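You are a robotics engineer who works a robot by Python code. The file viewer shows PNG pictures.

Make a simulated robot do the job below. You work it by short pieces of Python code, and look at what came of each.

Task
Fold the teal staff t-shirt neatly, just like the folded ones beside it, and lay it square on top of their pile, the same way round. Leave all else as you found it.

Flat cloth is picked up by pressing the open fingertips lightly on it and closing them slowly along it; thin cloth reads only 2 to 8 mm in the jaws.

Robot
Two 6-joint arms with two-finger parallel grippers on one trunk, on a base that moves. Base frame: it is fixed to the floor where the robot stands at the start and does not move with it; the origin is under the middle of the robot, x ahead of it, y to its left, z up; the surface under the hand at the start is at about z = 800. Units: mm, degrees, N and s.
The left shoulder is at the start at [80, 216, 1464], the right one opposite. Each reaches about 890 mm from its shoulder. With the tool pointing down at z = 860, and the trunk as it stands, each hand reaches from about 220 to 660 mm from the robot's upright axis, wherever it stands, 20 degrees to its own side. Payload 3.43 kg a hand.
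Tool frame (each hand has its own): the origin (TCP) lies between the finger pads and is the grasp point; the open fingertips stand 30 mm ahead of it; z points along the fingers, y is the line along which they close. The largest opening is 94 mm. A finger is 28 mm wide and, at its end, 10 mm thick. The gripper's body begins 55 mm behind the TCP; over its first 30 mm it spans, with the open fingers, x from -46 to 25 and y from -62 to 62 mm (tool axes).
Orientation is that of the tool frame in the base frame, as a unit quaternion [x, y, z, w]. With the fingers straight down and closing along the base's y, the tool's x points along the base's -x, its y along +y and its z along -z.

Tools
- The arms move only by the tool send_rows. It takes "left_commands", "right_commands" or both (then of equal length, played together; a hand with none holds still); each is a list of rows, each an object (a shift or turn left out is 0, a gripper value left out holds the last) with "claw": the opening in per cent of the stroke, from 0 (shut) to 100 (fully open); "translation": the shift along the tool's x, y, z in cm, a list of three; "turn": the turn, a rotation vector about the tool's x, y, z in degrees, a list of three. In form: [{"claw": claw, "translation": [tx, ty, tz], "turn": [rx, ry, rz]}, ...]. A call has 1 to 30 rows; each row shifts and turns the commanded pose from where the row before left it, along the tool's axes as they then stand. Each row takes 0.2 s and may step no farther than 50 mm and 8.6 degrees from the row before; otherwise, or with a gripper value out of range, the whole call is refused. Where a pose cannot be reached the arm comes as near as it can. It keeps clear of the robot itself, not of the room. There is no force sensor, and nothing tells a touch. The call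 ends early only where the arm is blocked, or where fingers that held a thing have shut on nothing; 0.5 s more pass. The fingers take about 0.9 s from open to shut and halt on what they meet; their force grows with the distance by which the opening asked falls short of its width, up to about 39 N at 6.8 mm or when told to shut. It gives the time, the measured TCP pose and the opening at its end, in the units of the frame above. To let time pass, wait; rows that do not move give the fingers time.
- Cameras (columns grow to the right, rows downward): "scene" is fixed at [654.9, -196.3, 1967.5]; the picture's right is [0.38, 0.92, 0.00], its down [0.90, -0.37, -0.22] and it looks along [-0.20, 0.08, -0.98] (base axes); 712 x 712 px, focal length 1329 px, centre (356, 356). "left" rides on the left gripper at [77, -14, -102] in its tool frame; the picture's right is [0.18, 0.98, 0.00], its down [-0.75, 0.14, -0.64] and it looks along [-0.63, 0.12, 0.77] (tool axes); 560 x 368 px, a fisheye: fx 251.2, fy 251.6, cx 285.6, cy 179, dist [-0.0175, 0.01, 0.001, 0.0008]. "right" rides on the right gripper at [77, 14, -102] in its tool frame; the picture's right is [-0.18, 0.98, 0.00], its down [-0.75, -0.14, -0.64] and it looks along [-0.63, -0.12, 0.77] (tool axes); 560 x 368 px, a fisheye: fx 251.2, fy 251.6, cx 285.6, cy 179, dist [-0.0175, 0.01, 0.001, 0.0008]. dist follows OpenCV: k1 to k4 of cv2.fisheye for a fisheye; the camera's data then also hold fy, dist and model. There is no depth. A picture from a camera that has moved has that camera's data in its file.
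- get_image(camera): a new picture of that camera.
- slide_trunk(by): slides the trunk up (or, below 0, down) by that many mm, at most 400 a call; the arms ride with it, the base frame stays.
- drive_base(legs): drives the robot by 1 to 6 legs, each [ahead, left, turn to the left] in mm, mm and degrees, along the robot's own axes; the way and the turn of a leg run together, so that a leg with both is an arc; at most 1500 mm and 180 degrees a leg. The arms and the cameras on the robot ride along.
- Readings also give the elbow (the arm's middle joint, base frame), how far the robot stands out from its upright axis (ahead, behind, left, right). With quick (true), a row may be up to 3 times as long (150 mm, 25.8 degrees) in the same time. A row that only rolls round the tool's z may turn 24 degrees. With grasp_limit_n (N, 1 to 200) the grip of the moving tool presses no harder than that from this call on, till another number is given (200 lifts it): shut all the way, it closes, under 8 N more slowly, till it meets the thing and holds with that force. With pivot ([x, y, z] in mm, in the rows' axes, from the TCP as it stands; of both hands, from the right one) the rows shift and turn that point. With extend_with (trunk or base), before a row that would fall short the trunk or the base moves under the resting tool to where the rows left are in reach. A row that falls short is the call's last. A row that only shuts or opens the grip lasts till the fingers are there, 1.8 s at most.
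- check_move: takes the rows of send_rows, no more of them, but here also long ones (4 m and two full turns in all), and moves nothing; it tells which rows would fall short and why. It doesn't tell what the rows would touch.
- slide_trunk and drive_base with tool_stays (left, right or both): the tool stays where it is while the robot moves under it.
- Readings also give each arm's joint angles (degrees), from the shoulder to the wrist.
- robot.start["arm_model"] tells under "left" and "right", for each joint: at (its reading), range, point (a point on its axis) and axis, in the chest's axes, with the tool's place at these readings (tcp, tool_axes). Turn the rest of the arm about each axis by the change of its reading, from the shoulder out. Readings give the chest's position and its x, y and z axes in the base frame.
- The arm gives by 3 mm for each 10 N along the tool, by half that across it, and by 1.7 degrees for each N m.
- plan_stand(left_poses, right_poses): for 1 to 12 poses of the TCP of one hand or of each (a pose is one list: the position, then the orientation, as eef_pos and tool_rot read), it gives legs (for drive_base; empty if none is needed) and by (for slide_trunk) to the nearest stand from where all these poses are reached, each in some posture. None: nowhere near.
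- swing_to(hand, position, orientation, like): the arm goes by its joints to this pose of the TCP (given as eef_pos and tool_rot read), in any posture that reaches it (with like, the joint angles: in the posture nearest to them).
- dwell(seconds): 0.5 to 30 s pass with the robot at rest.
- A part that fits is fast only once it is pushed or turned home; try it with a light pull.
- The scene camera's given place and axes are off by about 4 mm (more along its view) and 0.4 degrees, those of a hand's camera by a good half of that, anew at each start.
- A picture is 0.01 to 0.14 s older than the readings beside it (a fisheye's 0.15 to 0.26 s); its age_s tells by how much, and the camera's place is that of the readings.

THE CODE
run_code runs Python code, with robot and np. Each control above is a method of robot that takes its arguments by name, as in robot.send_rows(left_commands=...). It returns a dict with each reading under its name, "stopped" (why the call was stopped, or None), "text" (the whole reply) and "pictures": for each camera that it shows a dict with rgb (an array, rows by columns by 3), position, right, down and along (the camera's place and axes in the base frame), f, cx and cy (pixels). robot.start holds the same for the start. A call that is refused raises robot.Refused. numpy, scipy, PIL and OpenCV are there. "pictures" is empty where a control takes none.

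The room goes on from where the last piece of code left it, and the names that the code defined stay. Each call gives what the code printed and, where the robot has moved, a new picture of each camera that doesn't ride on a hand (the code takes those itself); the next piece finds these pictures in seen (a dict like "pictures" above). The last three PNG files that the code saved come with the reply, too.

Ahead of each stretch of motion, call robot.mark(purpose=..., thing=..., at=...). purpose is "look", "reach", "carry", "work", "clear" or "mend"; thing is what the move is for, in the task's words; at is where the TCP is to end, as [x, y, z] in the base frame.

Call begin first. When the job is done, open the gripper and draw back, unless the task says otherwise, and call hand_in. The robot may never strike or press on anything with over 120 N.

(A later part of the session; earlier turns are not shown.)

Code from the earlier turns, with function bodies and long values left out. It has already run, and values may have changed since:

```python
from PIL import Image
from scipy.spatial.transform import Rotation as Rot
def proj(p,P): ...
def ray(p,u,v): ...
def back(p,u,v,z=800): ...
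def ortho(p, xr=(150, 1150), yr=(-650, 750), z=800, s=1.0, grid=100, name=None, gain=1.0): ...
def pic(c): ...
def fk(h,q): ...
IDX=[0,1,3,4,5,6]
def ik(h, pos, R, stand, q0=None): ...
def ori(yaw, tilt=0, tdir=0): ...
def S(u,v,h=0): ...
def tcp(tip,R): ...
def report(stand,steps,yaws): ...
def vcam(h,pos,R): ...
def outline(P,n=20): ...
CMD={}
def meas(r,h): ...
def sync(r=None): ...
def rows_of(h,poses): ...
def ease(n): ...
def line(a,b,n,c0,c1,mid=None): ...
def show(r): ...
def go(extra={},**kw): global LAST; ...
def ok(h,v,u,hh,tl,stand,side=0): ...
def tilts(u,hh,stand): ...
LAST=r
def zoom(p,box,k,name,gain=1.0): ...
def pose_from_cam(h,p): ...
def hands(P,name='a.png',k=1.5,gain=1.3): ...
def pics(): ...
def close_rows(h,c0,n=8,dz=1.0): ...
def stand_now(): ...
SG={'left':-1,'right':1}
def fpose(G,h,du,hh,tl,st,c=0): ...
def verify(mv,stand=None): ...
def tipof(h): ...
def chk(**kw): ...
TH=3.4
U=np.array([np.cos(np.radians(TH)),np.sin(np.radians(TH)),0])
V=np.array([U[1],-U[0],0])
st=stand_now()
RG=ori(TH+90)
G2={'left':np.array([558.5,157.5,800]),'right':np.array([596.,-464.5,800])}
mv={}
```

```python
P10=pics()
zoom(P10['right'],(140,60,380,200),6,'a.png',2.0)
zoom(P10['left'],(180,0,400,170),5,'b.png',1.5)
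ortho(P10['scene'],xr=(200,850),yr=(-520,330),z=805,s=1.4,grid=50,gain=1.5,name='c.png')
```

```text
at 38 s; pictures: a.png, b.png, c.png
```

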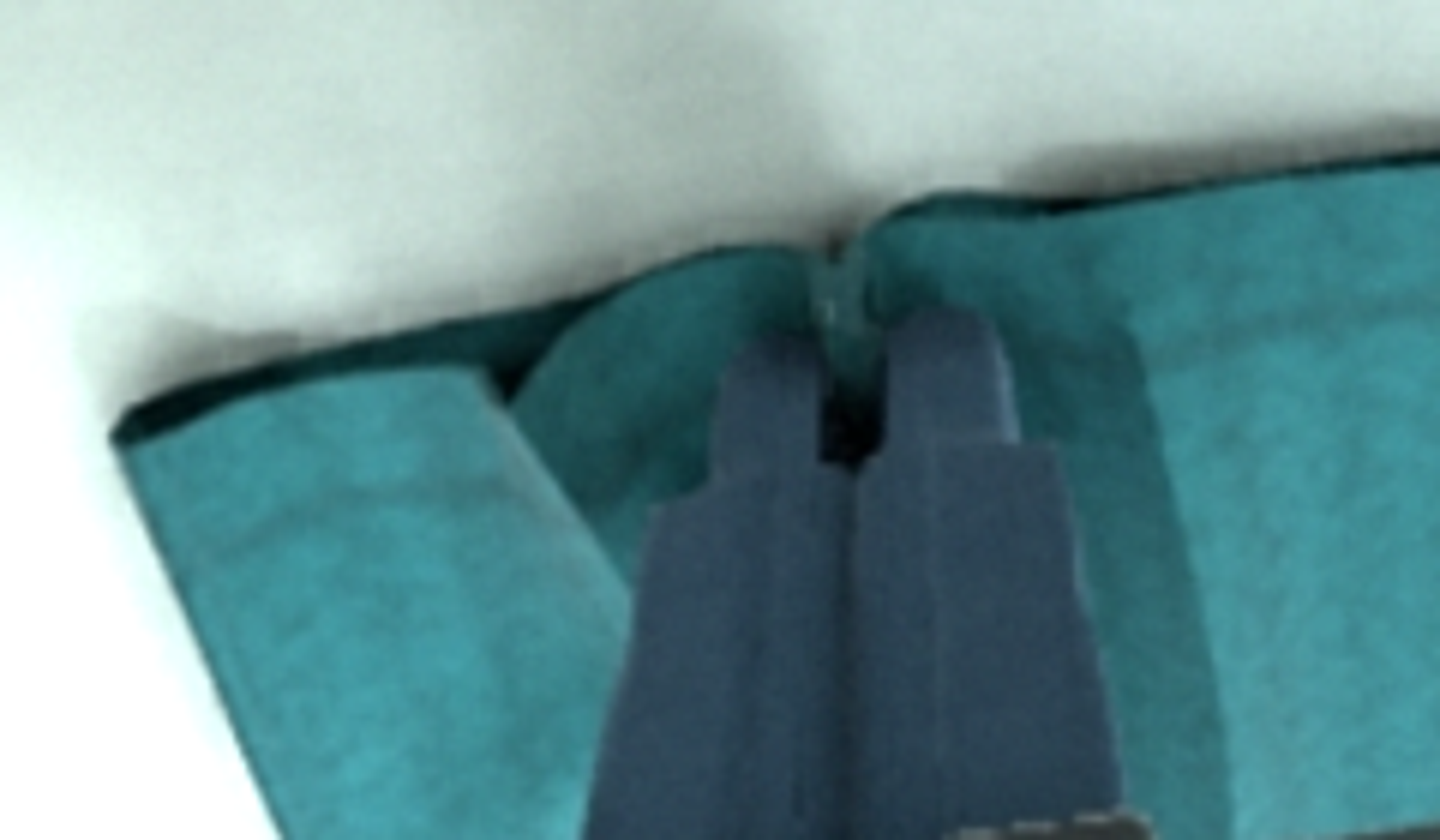

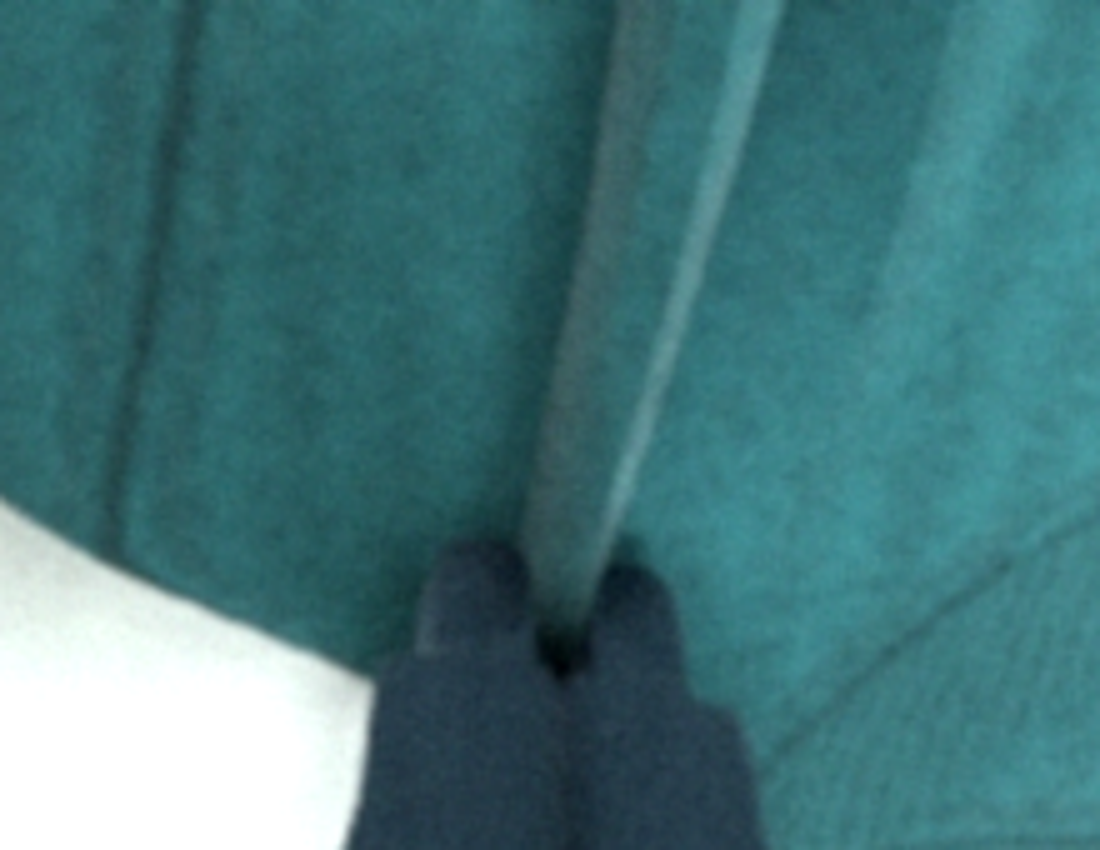

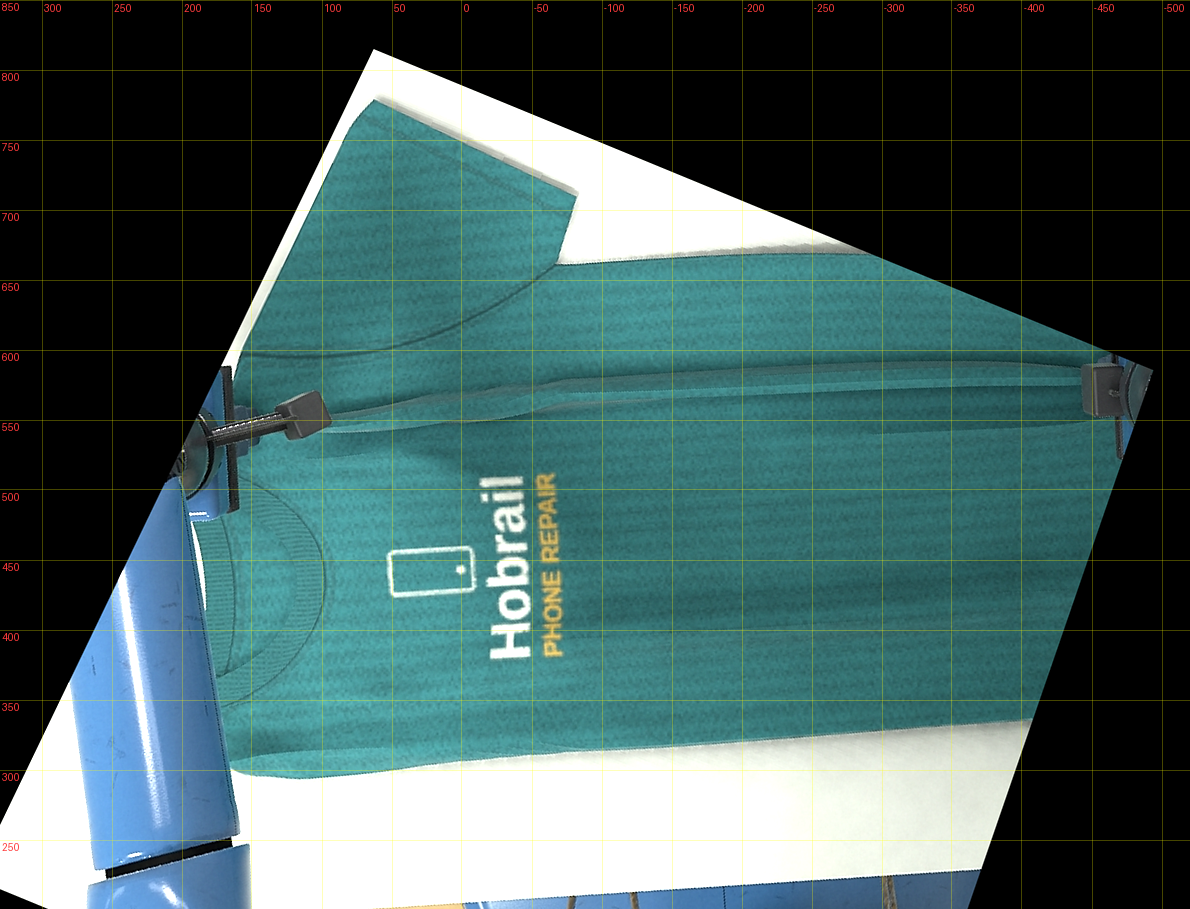

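```python
G2t={h:np.array([*LAST[h+'_eef_pos'][:2],800.]) for h in CMD}
G2t['left'][0]=538.; G2t['right'][0]=575.5
def cat(h,a): l=np.sqrt(h*h+2*a*h); return -(l-a*np.arcsinh(l/a))
mv={h:[fpose(G2t,h,cat(130*t,36),2+130*t,8*t,3*min(1,2*t)) for t in ease(7)] for h in CMD}
verify(mv)
# probe the later poses as they will stand after the base has backed off
pr={h:[fpose(G2t,h,du+45,hh,tl,3) for du,hh,tl in [(-125,132,8),(-180,200,16),(-243,250,22),(-150,160,16),(-60,70,10),(6,12,6)]] for h in CMD}
verify(pr); ok2=chk(**pr)
if ok2 and chk(**mv):
    robot.mark(purpose='work',thing='teal staff t-shirt: fold far side under',at=fpose(G2t,'left',-243,250,22,3)[0].tolist())
    r=go(**mv)
    r=robot.drive_base(legs=[[-45,0,0]]); LAST=r; sync(); show(r)
    for h in CMD: d=tipof(h)-G2t[h]; print(h,d@U,d@V,d[2])
    P11=pics(); hands(P11)
```

```text
left err 0.0 qmin [  11.    4.   56.    0. -100.   76.] qmax [ 15.  23. 104.   2. -79.  79.] step 29.2 1.5
right err 0.0 qmin [  12.    4.   56.    0. -100. -105.] qmax [  16.   23.  103.    2.  -78. -102.] step 29.2 1.5
left err 0.0 qmin [  11.  -15.   41.    1. -107.   68.] qmax [ 27.  32. 143.  10. -67.  79.] step 155.4 8.0
right err 0.0 qmin [  12.  -15.   41.    1. -108. -113.] qmax [  28.   32.  142.   11.  -67. -102.] step 155.4 8.0
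every row is in reach
every row is in reach
left [452.1 154.4 961.1] dev [ 0.8  0.  -0.6] ang 0.3 grip 4.3 [14.6, 4.0, 0.0, 103.4, 2.2, -99.8, 75.5]
right [ 490.1 -475.5  961.5] dev [ 0.9 -0.8 -0.2] ang 0.5 grip 4.0 [16.3, 4.2, 0.0, 103.2, 2.4, -100.0, -105.1]
t 39.7 stopped None base [-0.9, -187.8, 3.5] chest [0.2, -185.0, 1463.4]
left [402.8 151.  962.6] dev [0. 0. 0.] ang 0.0 grip 4.3 [14.6, 4.0, 0.0, 103.3, 2.1, -99.8, 75.5]
right [ 441.  -478.2  963. ] dev [0. 0. 0.] ang 0.0 grip 4.0 [16.2, 4.2, 0.0, 103.2, 2.3, -99.9, -105.1]
t 41.2 stopped None base [-44.9, -185.4, 3.7] chest [-50.9, -188.2, 1463.5]
left -131.09848125116878 -2.4404111718130164 132.89413323917654
right -130.75601372644252 3.527081066645342 133.29487288495875
at 41 s; pictures: scene, a.png
```

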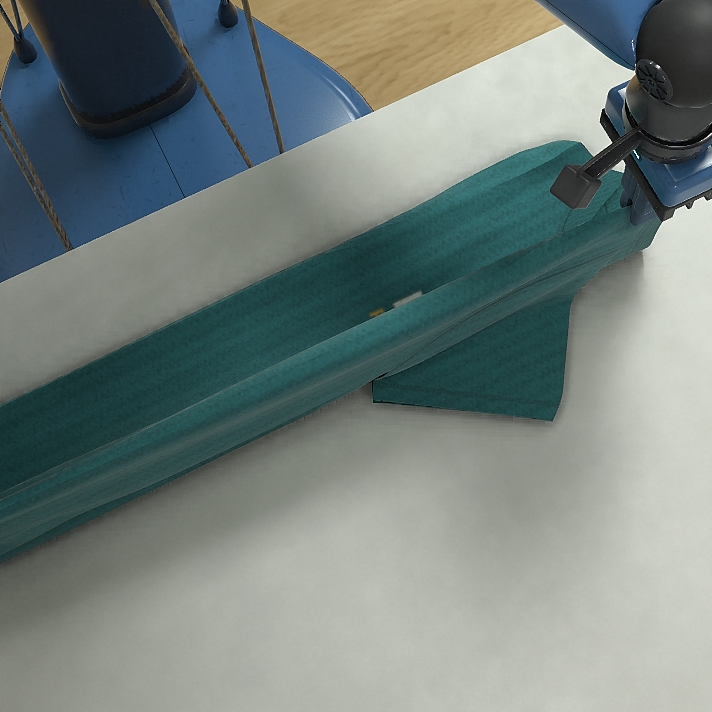

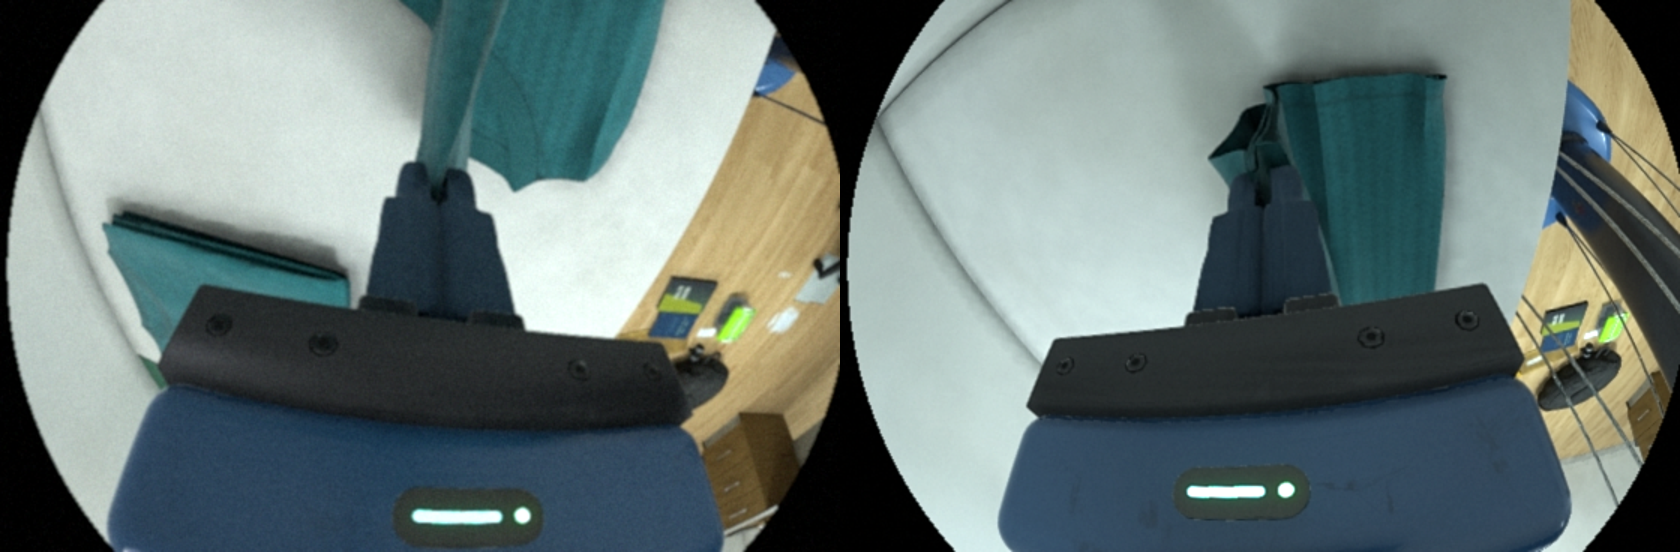

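```python
P11=pics()
for h in CMD: print(pose_from_cam(h,P11[h])[0],CMD[h][0])
ortho(P11['scene'],xr=(250,650),yr=(-450,250),z=805,s=2,grid=50,gain=1.6,name='c.png')
zoom(P11['right'],(210,30,430,200),6,'a.png',2.0)
zoom(P11['scene'],(340,250,660,450),4,'b.png',2.0)
```

```text
[408.48832001 151.65584732 960.57856115] [402.8 151.  962.6]
[ 445.62542424 -477.53559639  960.98743332] [ 441.  -478.2  963. ]
at 43 s; pictures: c.png, a.png, b.png
```

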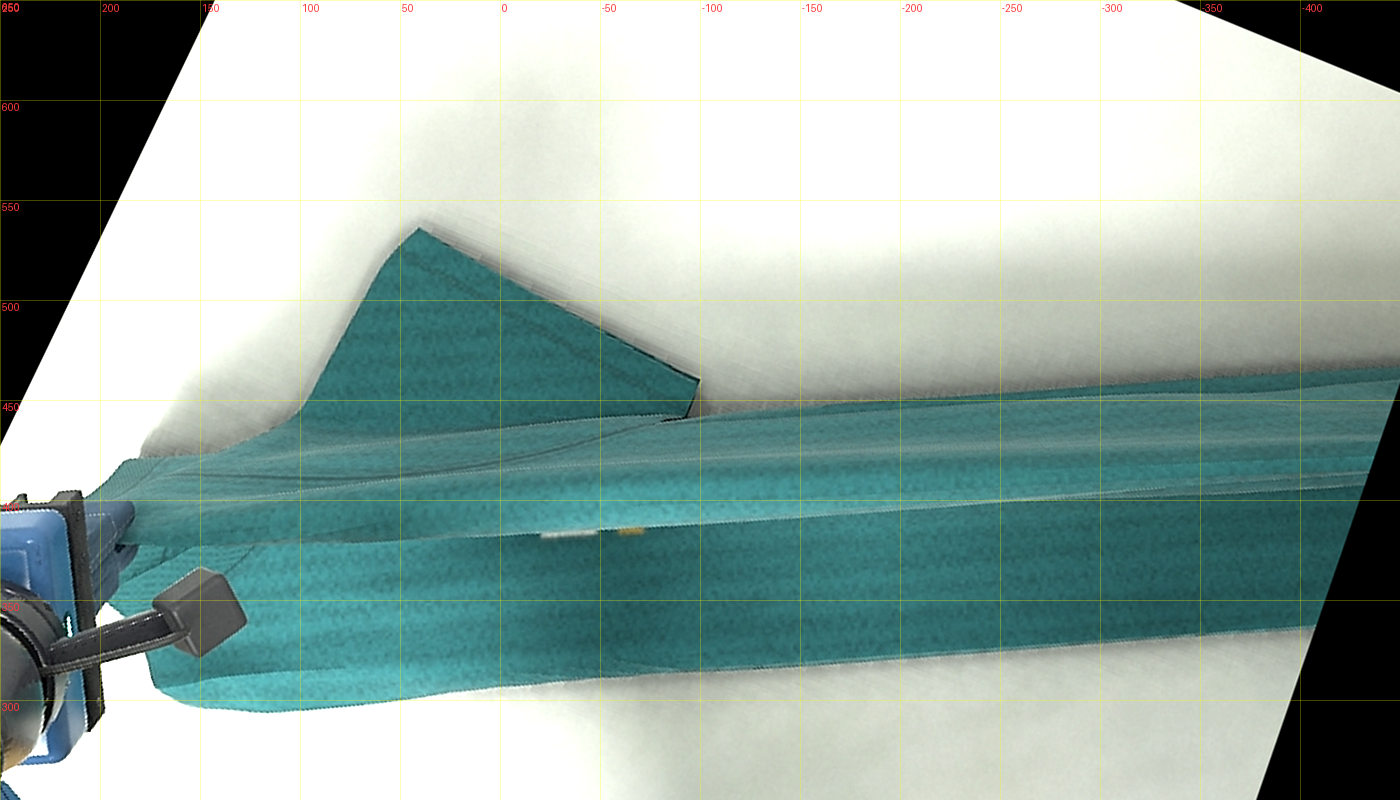

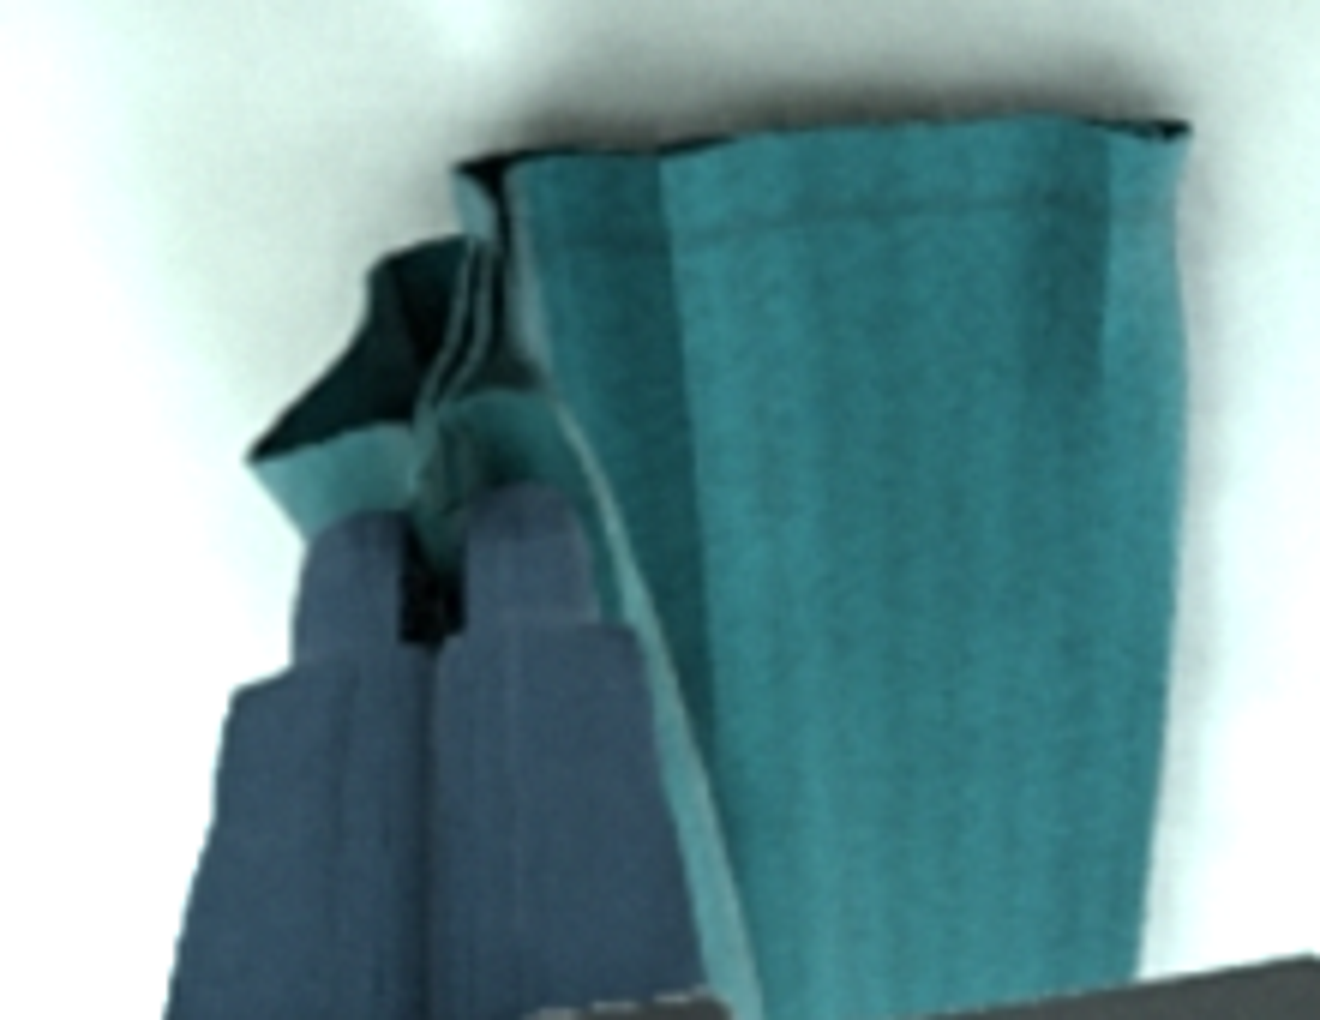

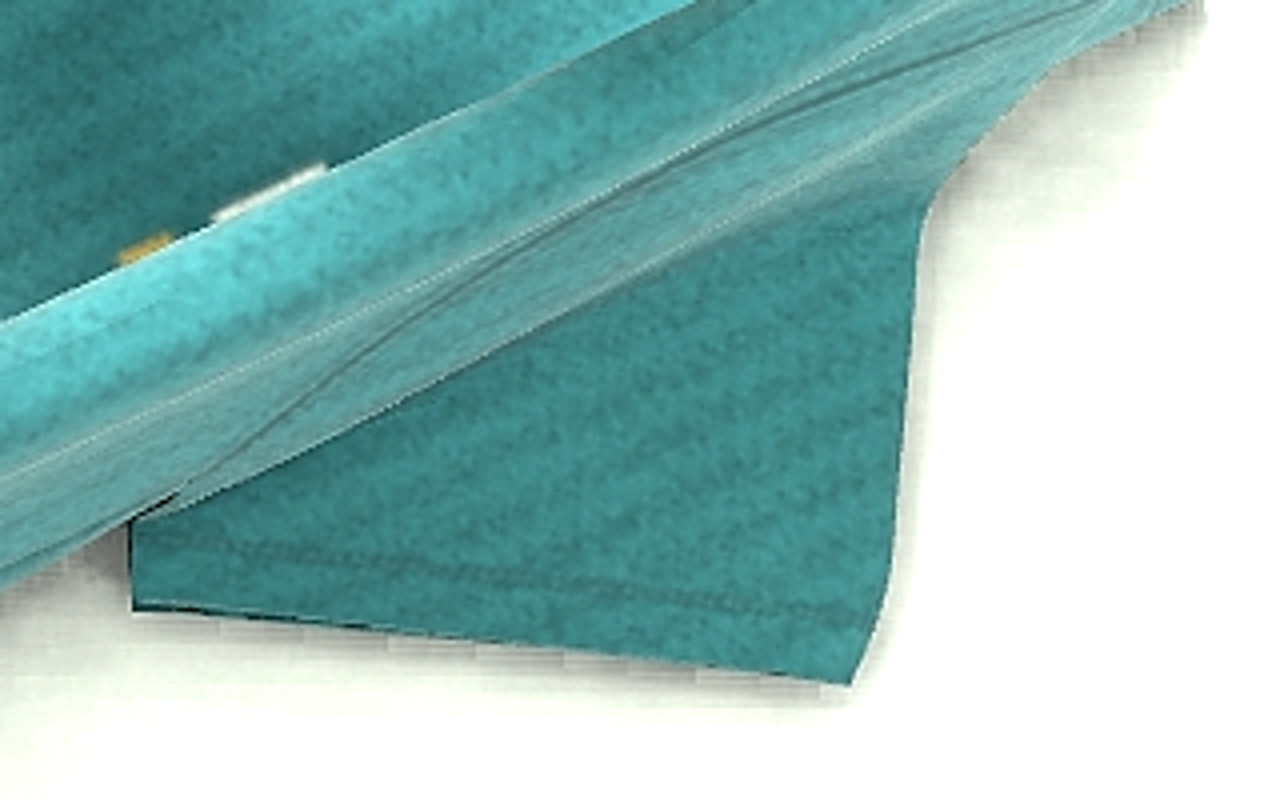

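```python
def rest_sync(P):
    for h,b in (('left',[1.6,.6,-.2]),('right',[.7,.4,0])):
        p,R=pose_from_cam(h,P[h]); CMD[h]=(p-np.array(b),R)
rest_sync(P11)
mv={h:line(CMD[h],fpose(G2t,h,-241,250,22,3)[:2],9,0,0,mid=fpose(G2t,h,-160,205,15,3)[0]) for h in CMD}
verify(mv,(-45,-188,3.6,1463))
if chk(**mv):
    r=go(**mv)
    P12=pics(); hands(P12)
    ortho(P12['scene'],xr=(220,620),yr=(-450,250),z=805,s=2,grid=50,gain=1.6,name='c.png')
```

```text
left err 0.0 qmin [  15.  -15.  106.    3. -107.   68.] qmax [  26.    3.  142.   10. -101.   75.] step 24.0 2.0
right err 0.0 qmin [  17.  -15.  106.    3. -108. -113.] qmax [  28.    3.  142.   11. -101. -105.] step 24.0 2.0
every row is in reach
left [ 285.9  144.5 1077.9] dev [-0.1 -0.   0.1] ang 0.1 grip 4.3 [26.3, -14.8, 0.0, 142.4, 10.2, -107.6, 68.2]
right [ 323.3 -484.7 1078.3] dev [-0.6 -0.1  0.5] ang 0.2 grip 4.0 [28.3, -14.5, 0.0, 142.3, 10.6, -108.1, -113.0]
t 44.7 stopped None base [-44.4, -185.3, 3.7] chest [-45.2, -187.9, 1463.4]
at 45 s; pictures: scene, a.png, c.png
```

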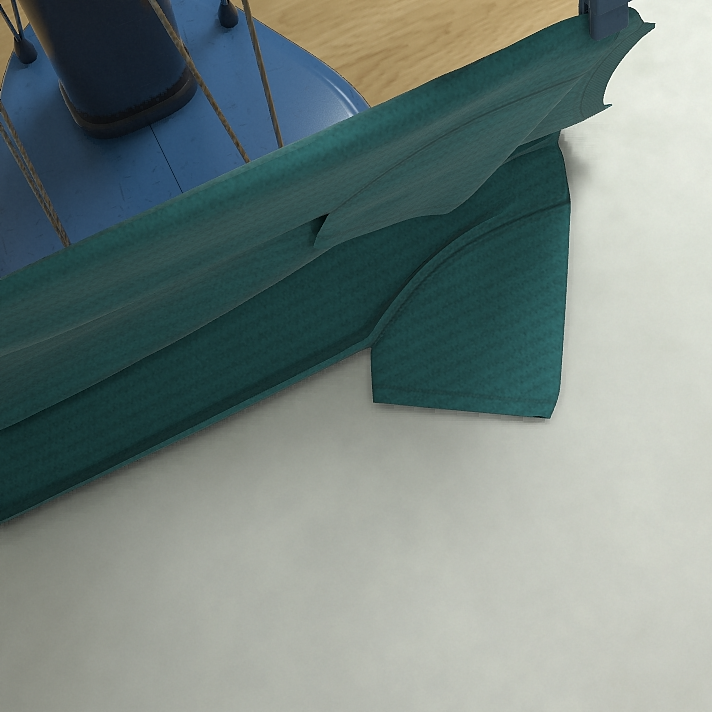

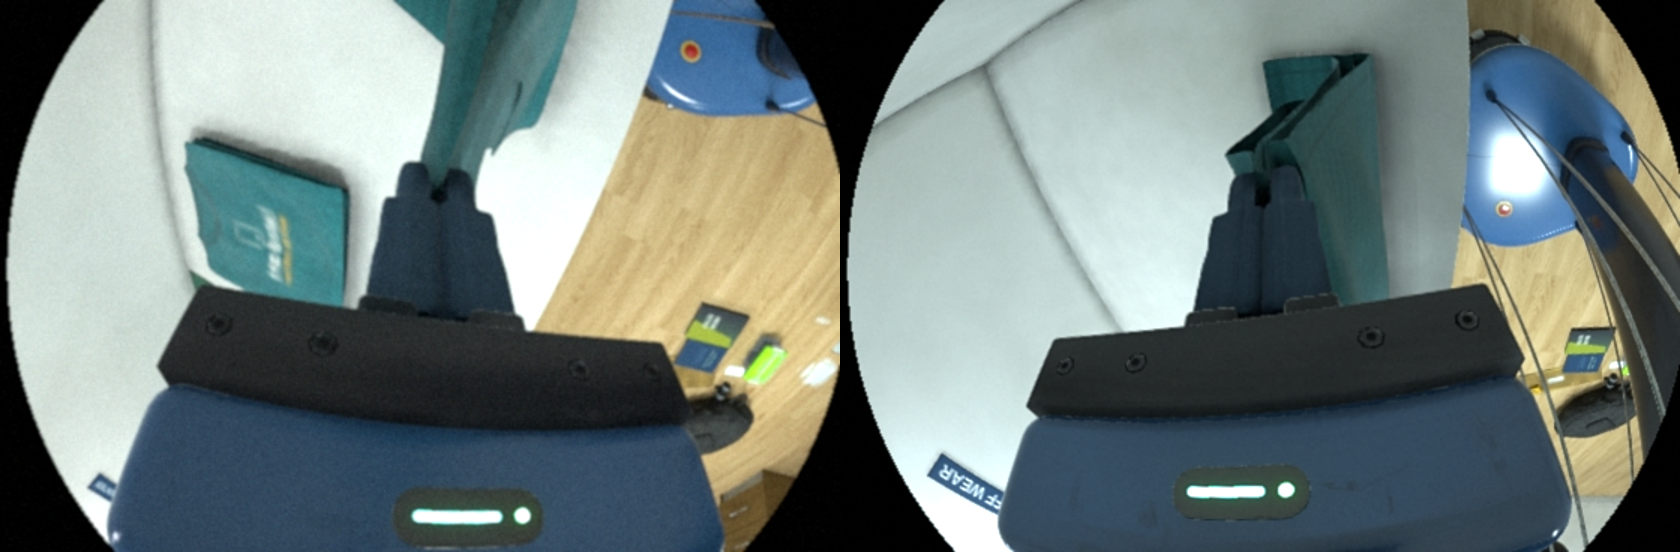

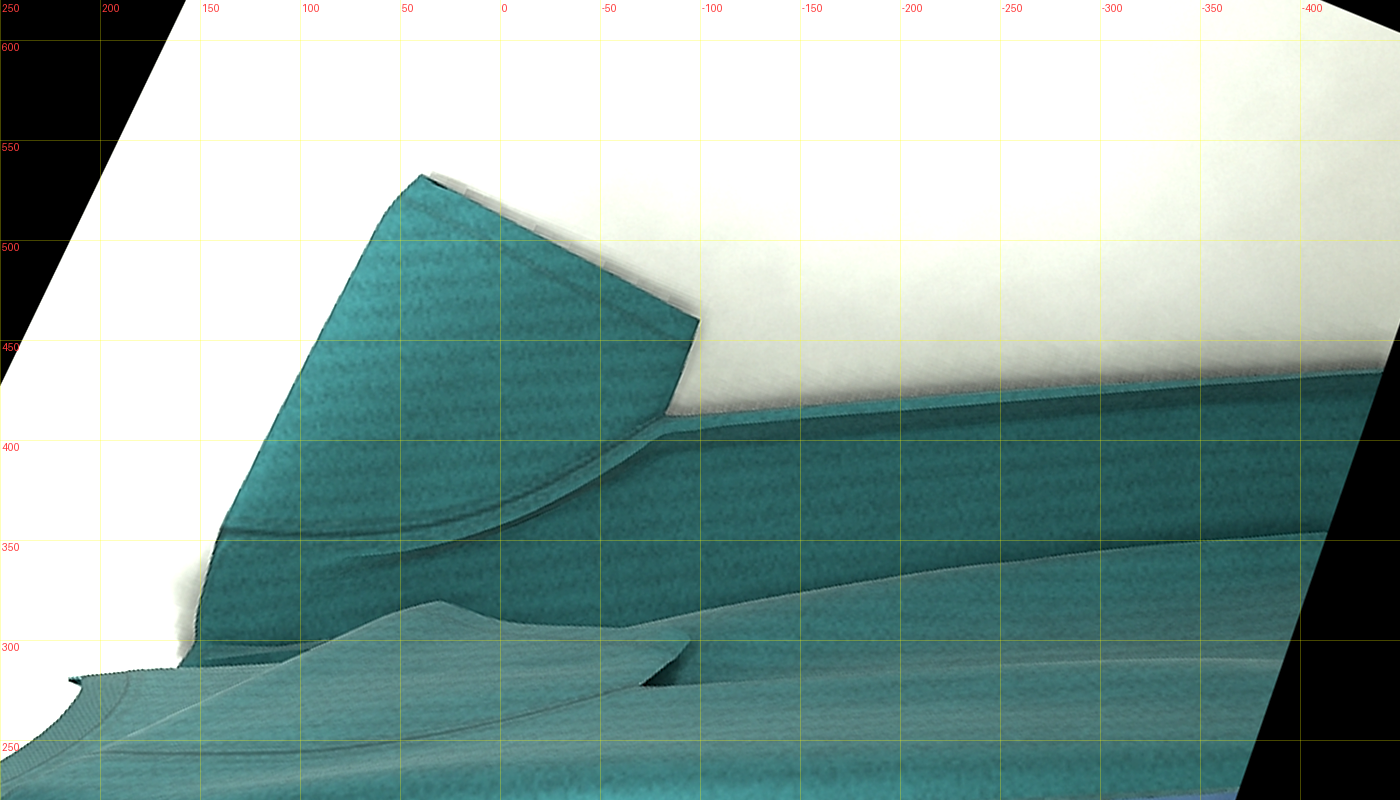

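```python
mv={h:[fpose(G2t,h,-241+249*t**1.13,250-238*t,22-18*t,3) for t in ease(17)] for h in CMD}
verify(mv)
if chk(**mv):
    robot.mark(purpose='work',thing='teal staff t-shirt: lay the far fold down',at=mv['left'][-1][0].tolist())
    r=go(**mv)
    P13=pics(); hands(P13)
    ortho(P13['scene'],xr=(230,650),yr=(-500,260),z=810,s=1.8,grid=50,gain=1.5,name='c.png')
```

```text
left err 0.0 qmin [  10.  -14.   36.    1. -106.   69.] qmax [ 25.  35. 141.   9. -67.  79.] step 26.9 1.4
right err 0.0 qmin [  12.  -14.   36.    1. -107. -113.] qmax [  27.   35.  140.   10.  -67. -102.] step 26.9 1.4
every row is in reach
left [542.7 160.1 841.6] dev [-1.   0.3 -0.3] ang 0.3 grip 4.3 [10.3, 34.2, 0.0, 36.7, 0.5, -66.9, 79.2]
right [ 581.2 -469.1  842.2] dev [-0.4  0.1  0.3] ang 0.2 grip 4.0 [11.6, 34.5, 0.0, 36.2, 1.1, -67.0, -101.9]
t 50.3 stopped None base [-44.4, -185.3, 3.7] chest [-45.2, -187.9, 1463.4]
at 50 s; pictures: scene, a.png, c.png
```

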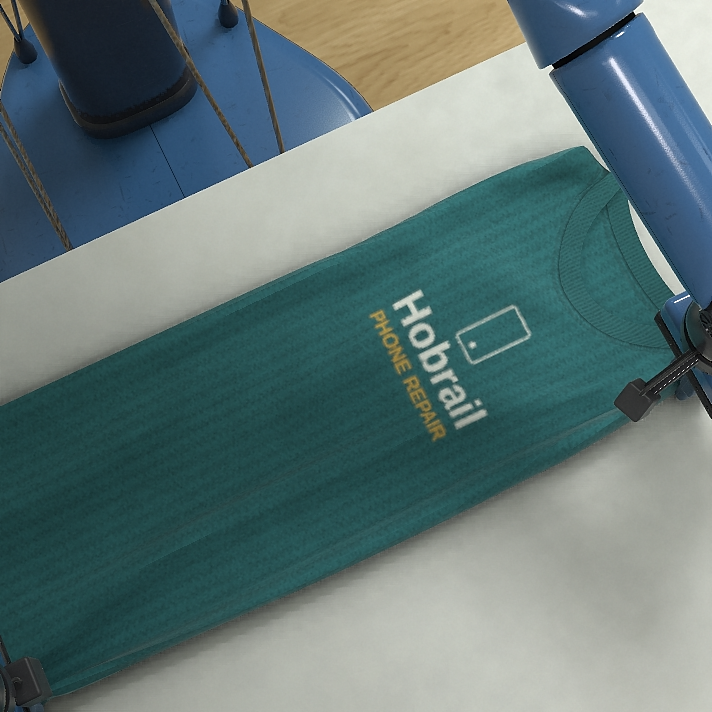

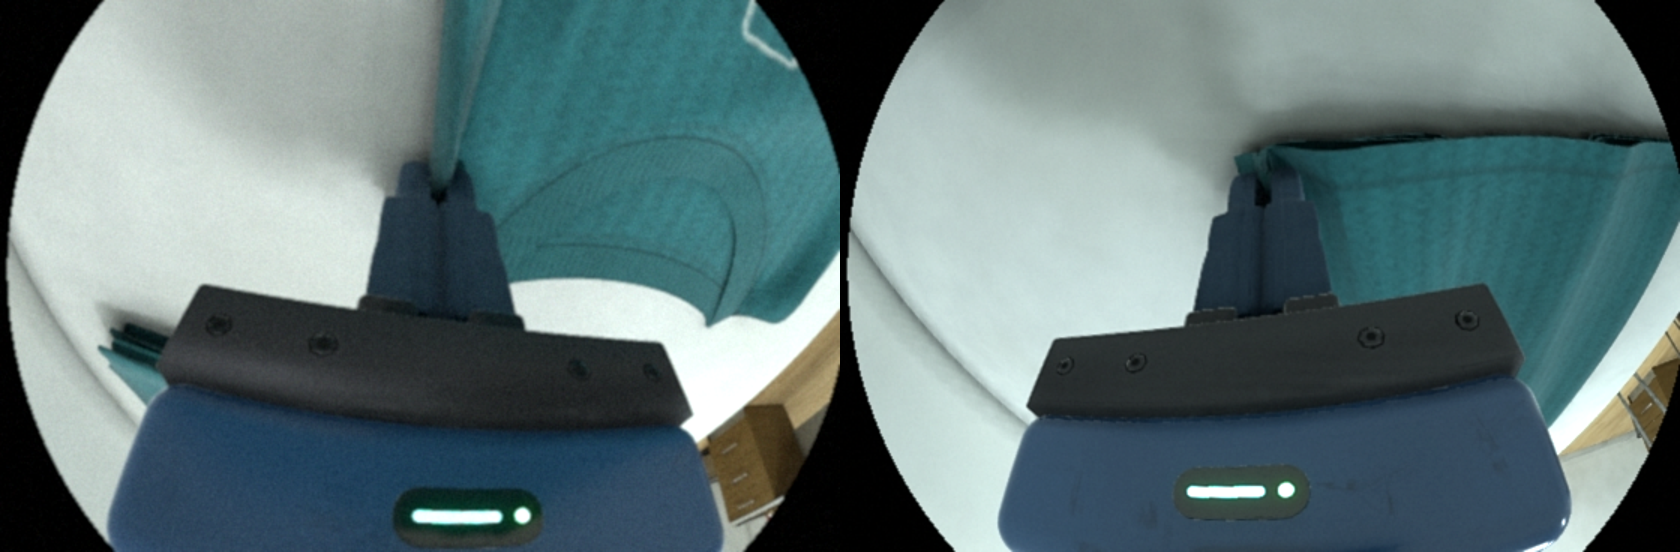

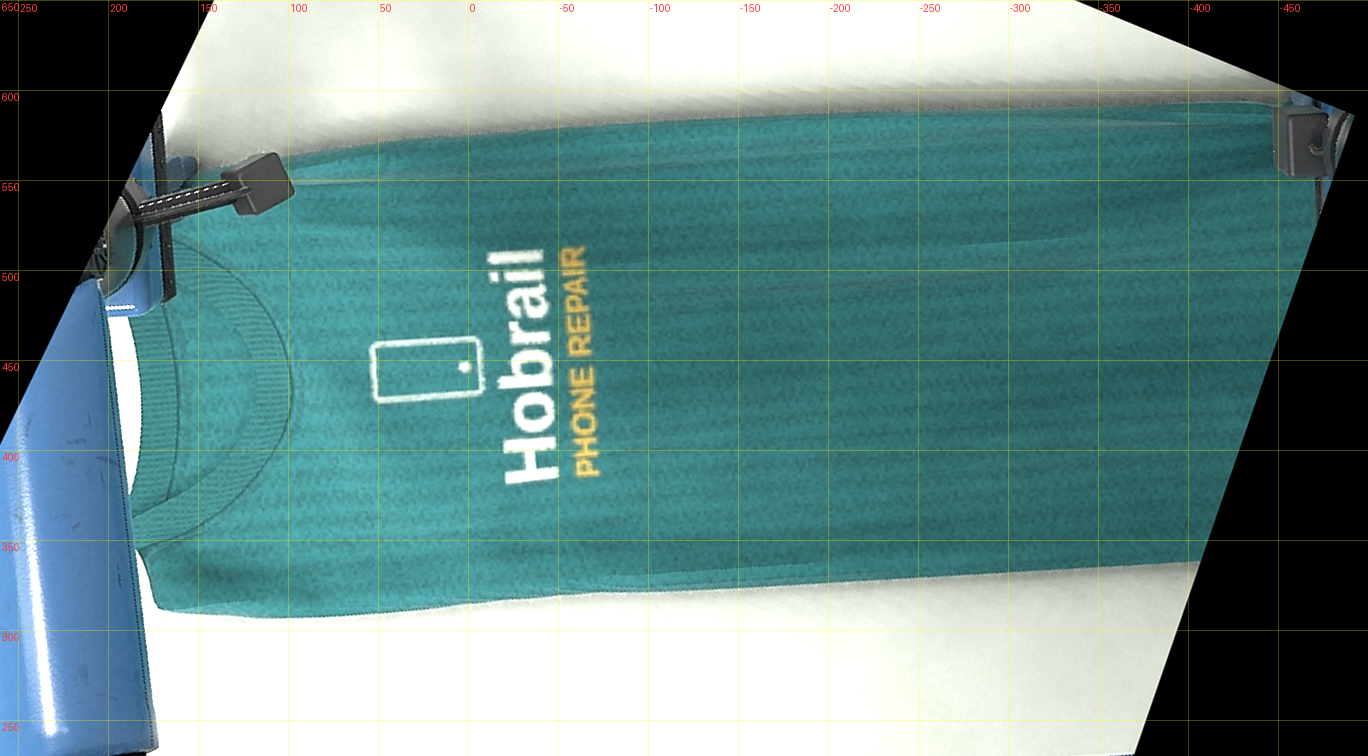

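```python
TH=3.2
U=np.array([np.cos(np.radians(TH)),np.sin(np.radians(TH)),0]); V=np.array([U[1],-U[0],0])
C3=np.array([454,-144,800.]); HW=108
def Rz(a): return Rot.from_euler('z',a,degrees=True).as_matrix()
def pair(c,phi,beta,gl,gr,hw=HW,cl=0):
    # ridge along local x; local +y is the collar side. beta: fingers lean to the collar side; g: fingers lean to local +x
    F=Rz(TH+phi); out={}
    for h,s,g in (('left',-1,gl),('right',1,gr)):
        R=F@Rot.from_euler('x',beta,degrees=True).as_matrix()@ori(0,g,0)
        out[h]=(tcp(np.asarray(c)+s*hw*F[:,0],R),R,cl)
    return out
def spheres(h,p,R,pts):
    S_=[]
    for a,b,r in [(pts[1],pts[3],52),(pts[3],pts[5],45)]:
        for t in np.linspace(0,1,12): S_.append([*(a+(b-a)*t),r])
    S_.append([*pts[5],52])
    for l,r in [((0,0,-160),42),((-10,0,-120),42),((-10,35,-75),36),((-10,-35,-75),36),((0,0,-20),22),((85,14*SG[h],-110),28),((50,8*SG[h],-135),20)]:
        S_.append([*(p+R@np.array(l)),r])
    return np.array(S_)
def evalp(ps,stand,q0={}):
    o={}; S_={}; 
    for h in ps:
        q,e,pts=ik(h,ps[h][0],ps[h][1],stand,q0.get(h)); o[h]=(q,e); S_[h]=spheres(h,ps[h][0],ps[h][1],pts)
    a,b=S_['left'],S_['right']
    d=(np.linalg.norm(a[:,None,:3]-b[None,:,:3],axis=2)-a[:,None,3]-b[None,:,3]).min()
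    return o,d
def rep(tag,ps,stand):
    o,d=evalp(ps,stand); print(tag,'clear',round(d),*[f"{h[0]} e{o[h][1]:.0f} {o[h][0][IDX].round().astype(int).tolist()}" for h in o])
for b in [(-45,-188,3.6),(-20,-260,15),(-10,-280,25)]:
    print(b)
    for gl in (0,15,25):
        rep(f' pinch gl{gl}',pair(C3,0,0,gl,0),(*b,1350))
    for hh,phi,beta,gl in [(270,0,0,20),(270,0,0,30),(350,0,0,35),(350,-15,0,30),(350,-20,15,25),(380,-45,25,20),(400,-90,40,0)]:
        rep(f' h{hh} phi{phi} b{beta} gl{gl}',pair(C3+[0,0,hh],phi,beta,gl,0),(*b,1505))
ortho(P12['right'],xr=(-900,400),yr=(-900,900),z=0,s=.6,grid=100,name='a.png')
ortho(P12['left'],xr=(-900,400),yr=(-500,1300),z=0,s=.6,grid=100,name='b.png')
```

```text
(-45, -188, 3.6)
 pinch gl0 clear -2 l e0 [-33, 3, 102, 0, -105, 32] r e0 [-23, 40, 45, 0, -85, 24]
 pinch gl15 clear 29 l e0 [-39, -5, 109, -9, -92, 37] r e0 [-23, 40, 45, 0, -85, 24]
 pinch gl25 clear 50 l e0 [-43, -10, 111, -17, -83, 42] r e0 [-23, 40, 45, 0, -85, 24]
 h270 phi0 b0 gl20 clear 26 l e0 [-41, -2, 126, -14, -108, 34] r e0 [-23, 40, 67, 0, -106, 24]
 h270 phi0 b0 gl30 clear 32 l e0 [-46, -7, 129, -21, -98, 38] r e0 [-23, 40, 67, 0, -106, 24]
 h350 phi0 b0 gl35 clear 1 l e0 [-49, -3, 138, -27, -109, 33] r e12 [-23, 44, 73, 0, -115, 24]
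 h350 phi-15 b0 gl30 clear 48 l e0 [-35, -4, 143, -10, -109, 14] r e20 [-21, 41, 78, 0, -115, 36]
 h350 phi-20 b15 gl25 clear 69 l e4 [-41, -1, 138, -24, -115, 3] r e0 [-15, 34, 90, 14, -115, 42]
 h380 phi-45 b25 gl20 clear 99 l e3 [-31, 1, 143, -20, -115, -32] r e0 [-11, 25, 111, 15, -114, 65]
 h400 phi-90 b40 gl0 clear 52 l e0 [-19, 5, 139, -12, -105, -79] r e0 [-24, 6, 137, -16, -105, 105]
(-20, -260, 15)
 pinch gl0 clear 17 l e0 [-34, 2, 103, 0, -105, 22] r e0 [-20, 33, 58, 0, -91, 31]
 pinch gl15 clear 50 l e0 [-38, -7, 111, -7, -91, 26] r e0 [-20, 33, 58, 0, -91, 31]
 pinch gl25 clear 74 l e0 [-42, -13, 114, -12, -79, 30] r e0 [-20, 33, 58, 0, -91, 31]
 h270 phi0 b0 gl20 clear 41 l e0 [-40, -4, 129, -10, -107, 24] r e0 [-20, 34, 76, 0, -111, 31]
 h270 phi0 b0 gl30 clear 49 l e0 [-44, -11, 132, -15, -95, 27] r e0 [-20, 34, 76, 0, -111, 31]
 h350 phi0 b0 gl35 clear 31 l e0 [-46, -6, 142, -20, -105, 24] r e29 [-20, 37, 83, 0, -115, 31]
 h350 phi-15 b0 gl30 clear 75 l e0 [-31, -5, 144, -2, -108, 3] r e37 [-17, 33, 89, 0, -115, 44]
 h350 phi-20 b15 gl25 clear 95 l e0 [-39, -2, 141, -18, -114, -7] r e11 [-12, 28, 101, 12, -115, 50]
 h380 phi-45 b25 gl20 clear 99 l e0 [-28, 1, 144, -11, -114, -41] r e3 [-9, 19, 120, 11, -115, 73]
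 h400 phi-90 b40 gl0 clear 52 l e0 [-18, 6, 137, -4, -103, -86] r e0 [-29, 3, 141, -26, -109, 114]
(-10, -280, 25)
 pinch gl0 clear 22 l e0 [-40, 5, 99, 0, -104, 18] r e0 [-12, 25, 70, 0, -96, 33]
 pinch gl15 clear 56 l e0 [-43, -4, 108, -5, -90, 21] r e0 [-12, 25, 70, 0, -96, 33]
 pinch gl25 clear 79 l e0 [-46, -10, 111, -10, -78, 24] r e0 [-12, 25, 70, 0, -96, 33]
 h270 phi0 b0 gl20 clear 38 l e0 [-44, -1, 126, -8, -106, 19] r e0 [-12, 28, 86, 0, -115, 33]
 h270 phi0 b0 gl30 clear 47 l e0 [-47, -8, 129, -12, -94, 22] r e0 [-12, 28, 86, 0, -115, 33]
 h350 phi0 b0 gl35 clear 38 l e0 [-49, -4, 139, -16, -103, 19] r e45 [-12, 29, 96, 0, -115, 33]
 h350 phi-15 b0 gl30 clear 82 l e0 [-35, -2, 140, 1, -108, -1] r e52 [-9, 25, 101, 0, -115, 46]
 h350 phi-20 b15 gl25 clear 99 l e0 [-43, 1, 137, -15, -112, -11] r e21 [-3, 21, 110, 13, -115, 52]
 h380 phi-45 b25 gl20 clear 99 l e0 [-33, 4, 139, -8, -113, -44] r e10 [-1, 13, 129, 11, -115, 74]
 h400 phi-90 b40 gl0 clear 52 l e0 [-24, 10, 131, -1, -101, -89] r e0 [-24, -2, 147, -30, -112, 117]
at 50 s; pictures: a.png, b.png
```

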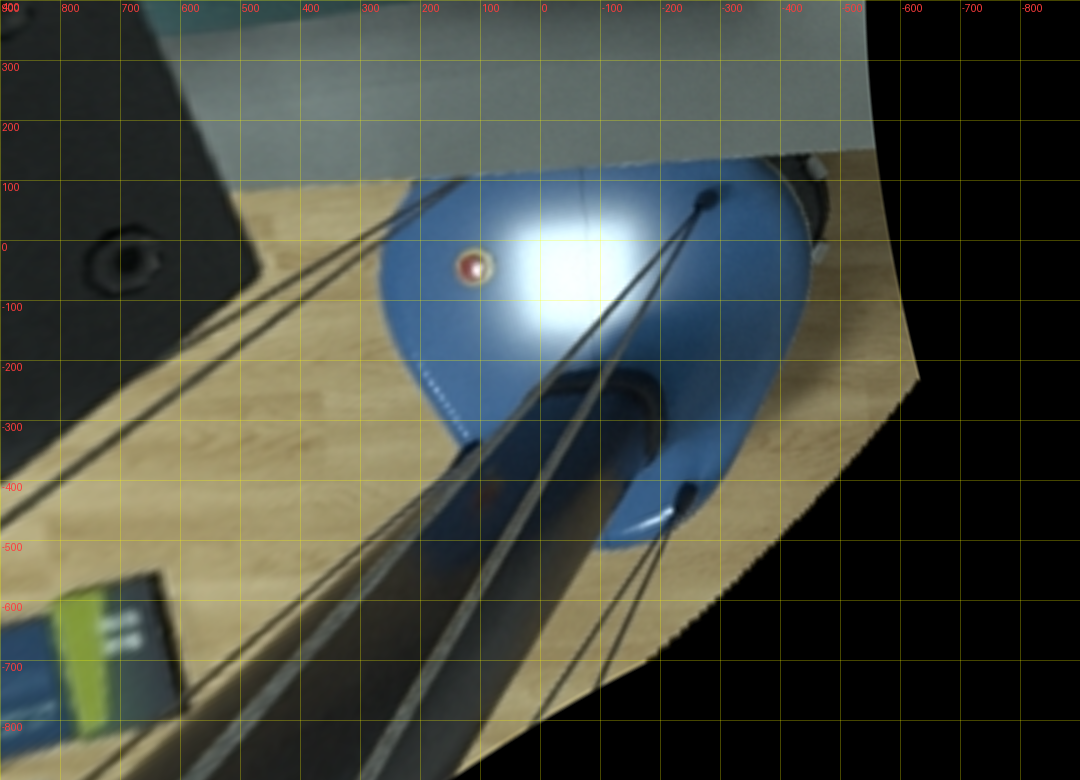

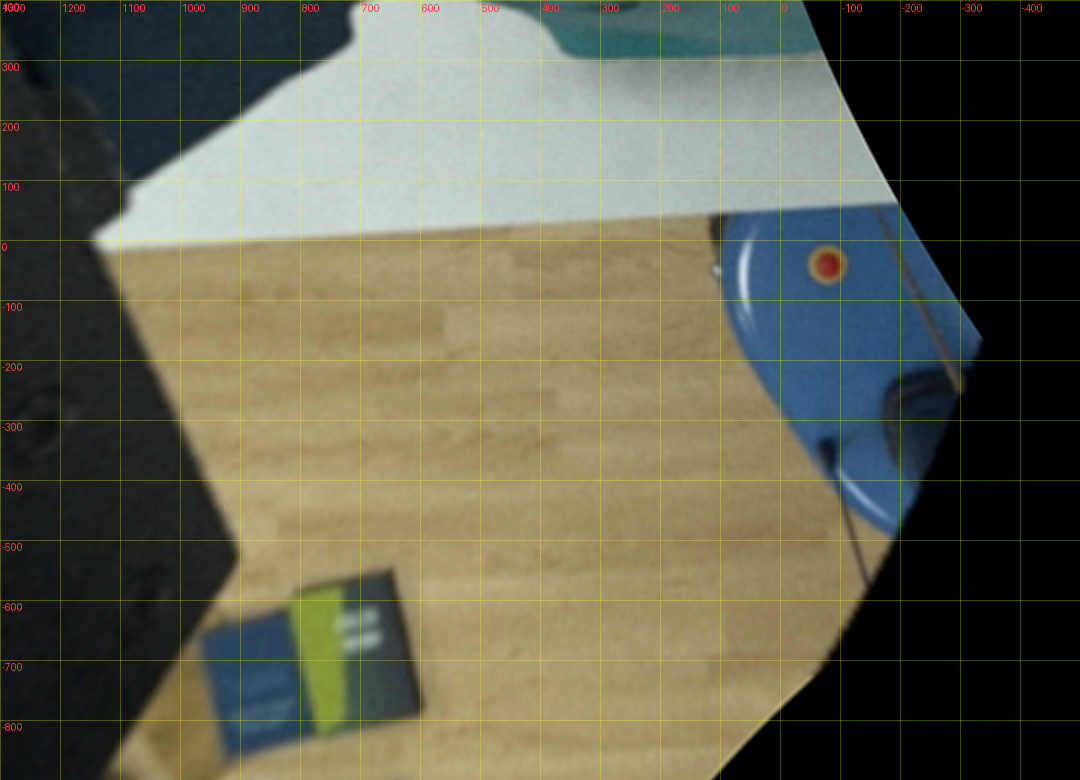

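```python
HW=106
tg=pair(C3+[0,0,135],0,0,18,0,hw=HW)
mv={}
for h in CMD:
    p,R=CMD[h]; p0=p-SG[h]*2.5*V
    a=[(p0,R,0),(p0,R,30),(p0+[0,0,10],R,40),(p0+[0,0,34],R,50)]
    mid=(p0+tg[h][0])/2+[0,0,55]+(np.array([-40,0,0]) if h=='left' else 0)
    mv[h]=a+line((a[-1][0],R),tg[h][:2],15,50,68,mid=mid)
verify(mv)
print([round(evalp({h:mv[h][i] for h in mv},stand_now())[1]) for i in range(12,19)])
if chk(**mv):
    robot.mark(purpose='clear',thing='teal staff t-shirt (far fold)',at=mv['left'][3][0].tolist())
    r=go(**{h:v[:2] for h,v in mv.items()})
    robot.mark(purpose='reach',thing='teal staff t-shirt (both edges at its middle)',at=pair(C3+[0,0,6],0,0,18,0,hw=HW)['left'][0].tolist())
    r=go(**{h:v[2:] for h,v in mv.items()})
    P14=pics(); hands(P14)
    ortho(P14['scene'],xr=(230,650),yr=(-500,260),z=810,s=1.8,grid=50,gain=1.5,name='b.png')
    ortho(P14['left'],xr=(230,650),yr=(-540,260),z=810,s=1.8,grid=50,gain=1.3,name='c.png')
```

```text
left err 0.0 qmin [-40.  -6.  36. -11. -94.  37.] qmax [ 10.  35. 113.   1. -67.  80.] step 33.0 7.8
right err 0.0 qmin [ -23.   27.   36.   -1.  -93. -101.] qmax [ 11.  39.  65.   1. -67.  24.] step 29.2 7.7
[146, 126, 94, 70, 50, 35, 24]
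every row is in reach
left [542.6 157.5 841.4] dev [-1.3  0.2 -0.5] ang 0.3 grip 28.4 [10.2, 34.1, 0.0, 36.9, 0.9, -67.4, 79.2]
right [ 581.8 -466.9  841.4] dev [ 0.4 -0.2 -0.5] ang 0.2 grip 28.1 [11.4, 34.5, 0.0, 36.2, 1.1, -66.9, -101.6]
t 52.2 stopped None base [-41.4, -189.9, 3.5] chest [-44.2, -187.8, 1463.4]
left [ 338.4 -150.4  963.3] dev [-0.5  0.  -0.2] ang 0.1 grip 63.4 [-40.0, -5.8, 0.0, 113.1, -11.4, -93.2, 37.6]
right [ 560.5 -138.1  964.2] dev [ 0.7 -0.  -0.8] ang 0.3 grip 63.4 [-23.4, 38.9, 0.0, 51.3, -0.3, -90.4, 23.9]
t 56.2 stopped None base [-41.4, -189.9, 3.5] chest [-44.3, -187.9, 1463.4]
at 56 s; pictures: scene, a.png, b.png, c.png
```

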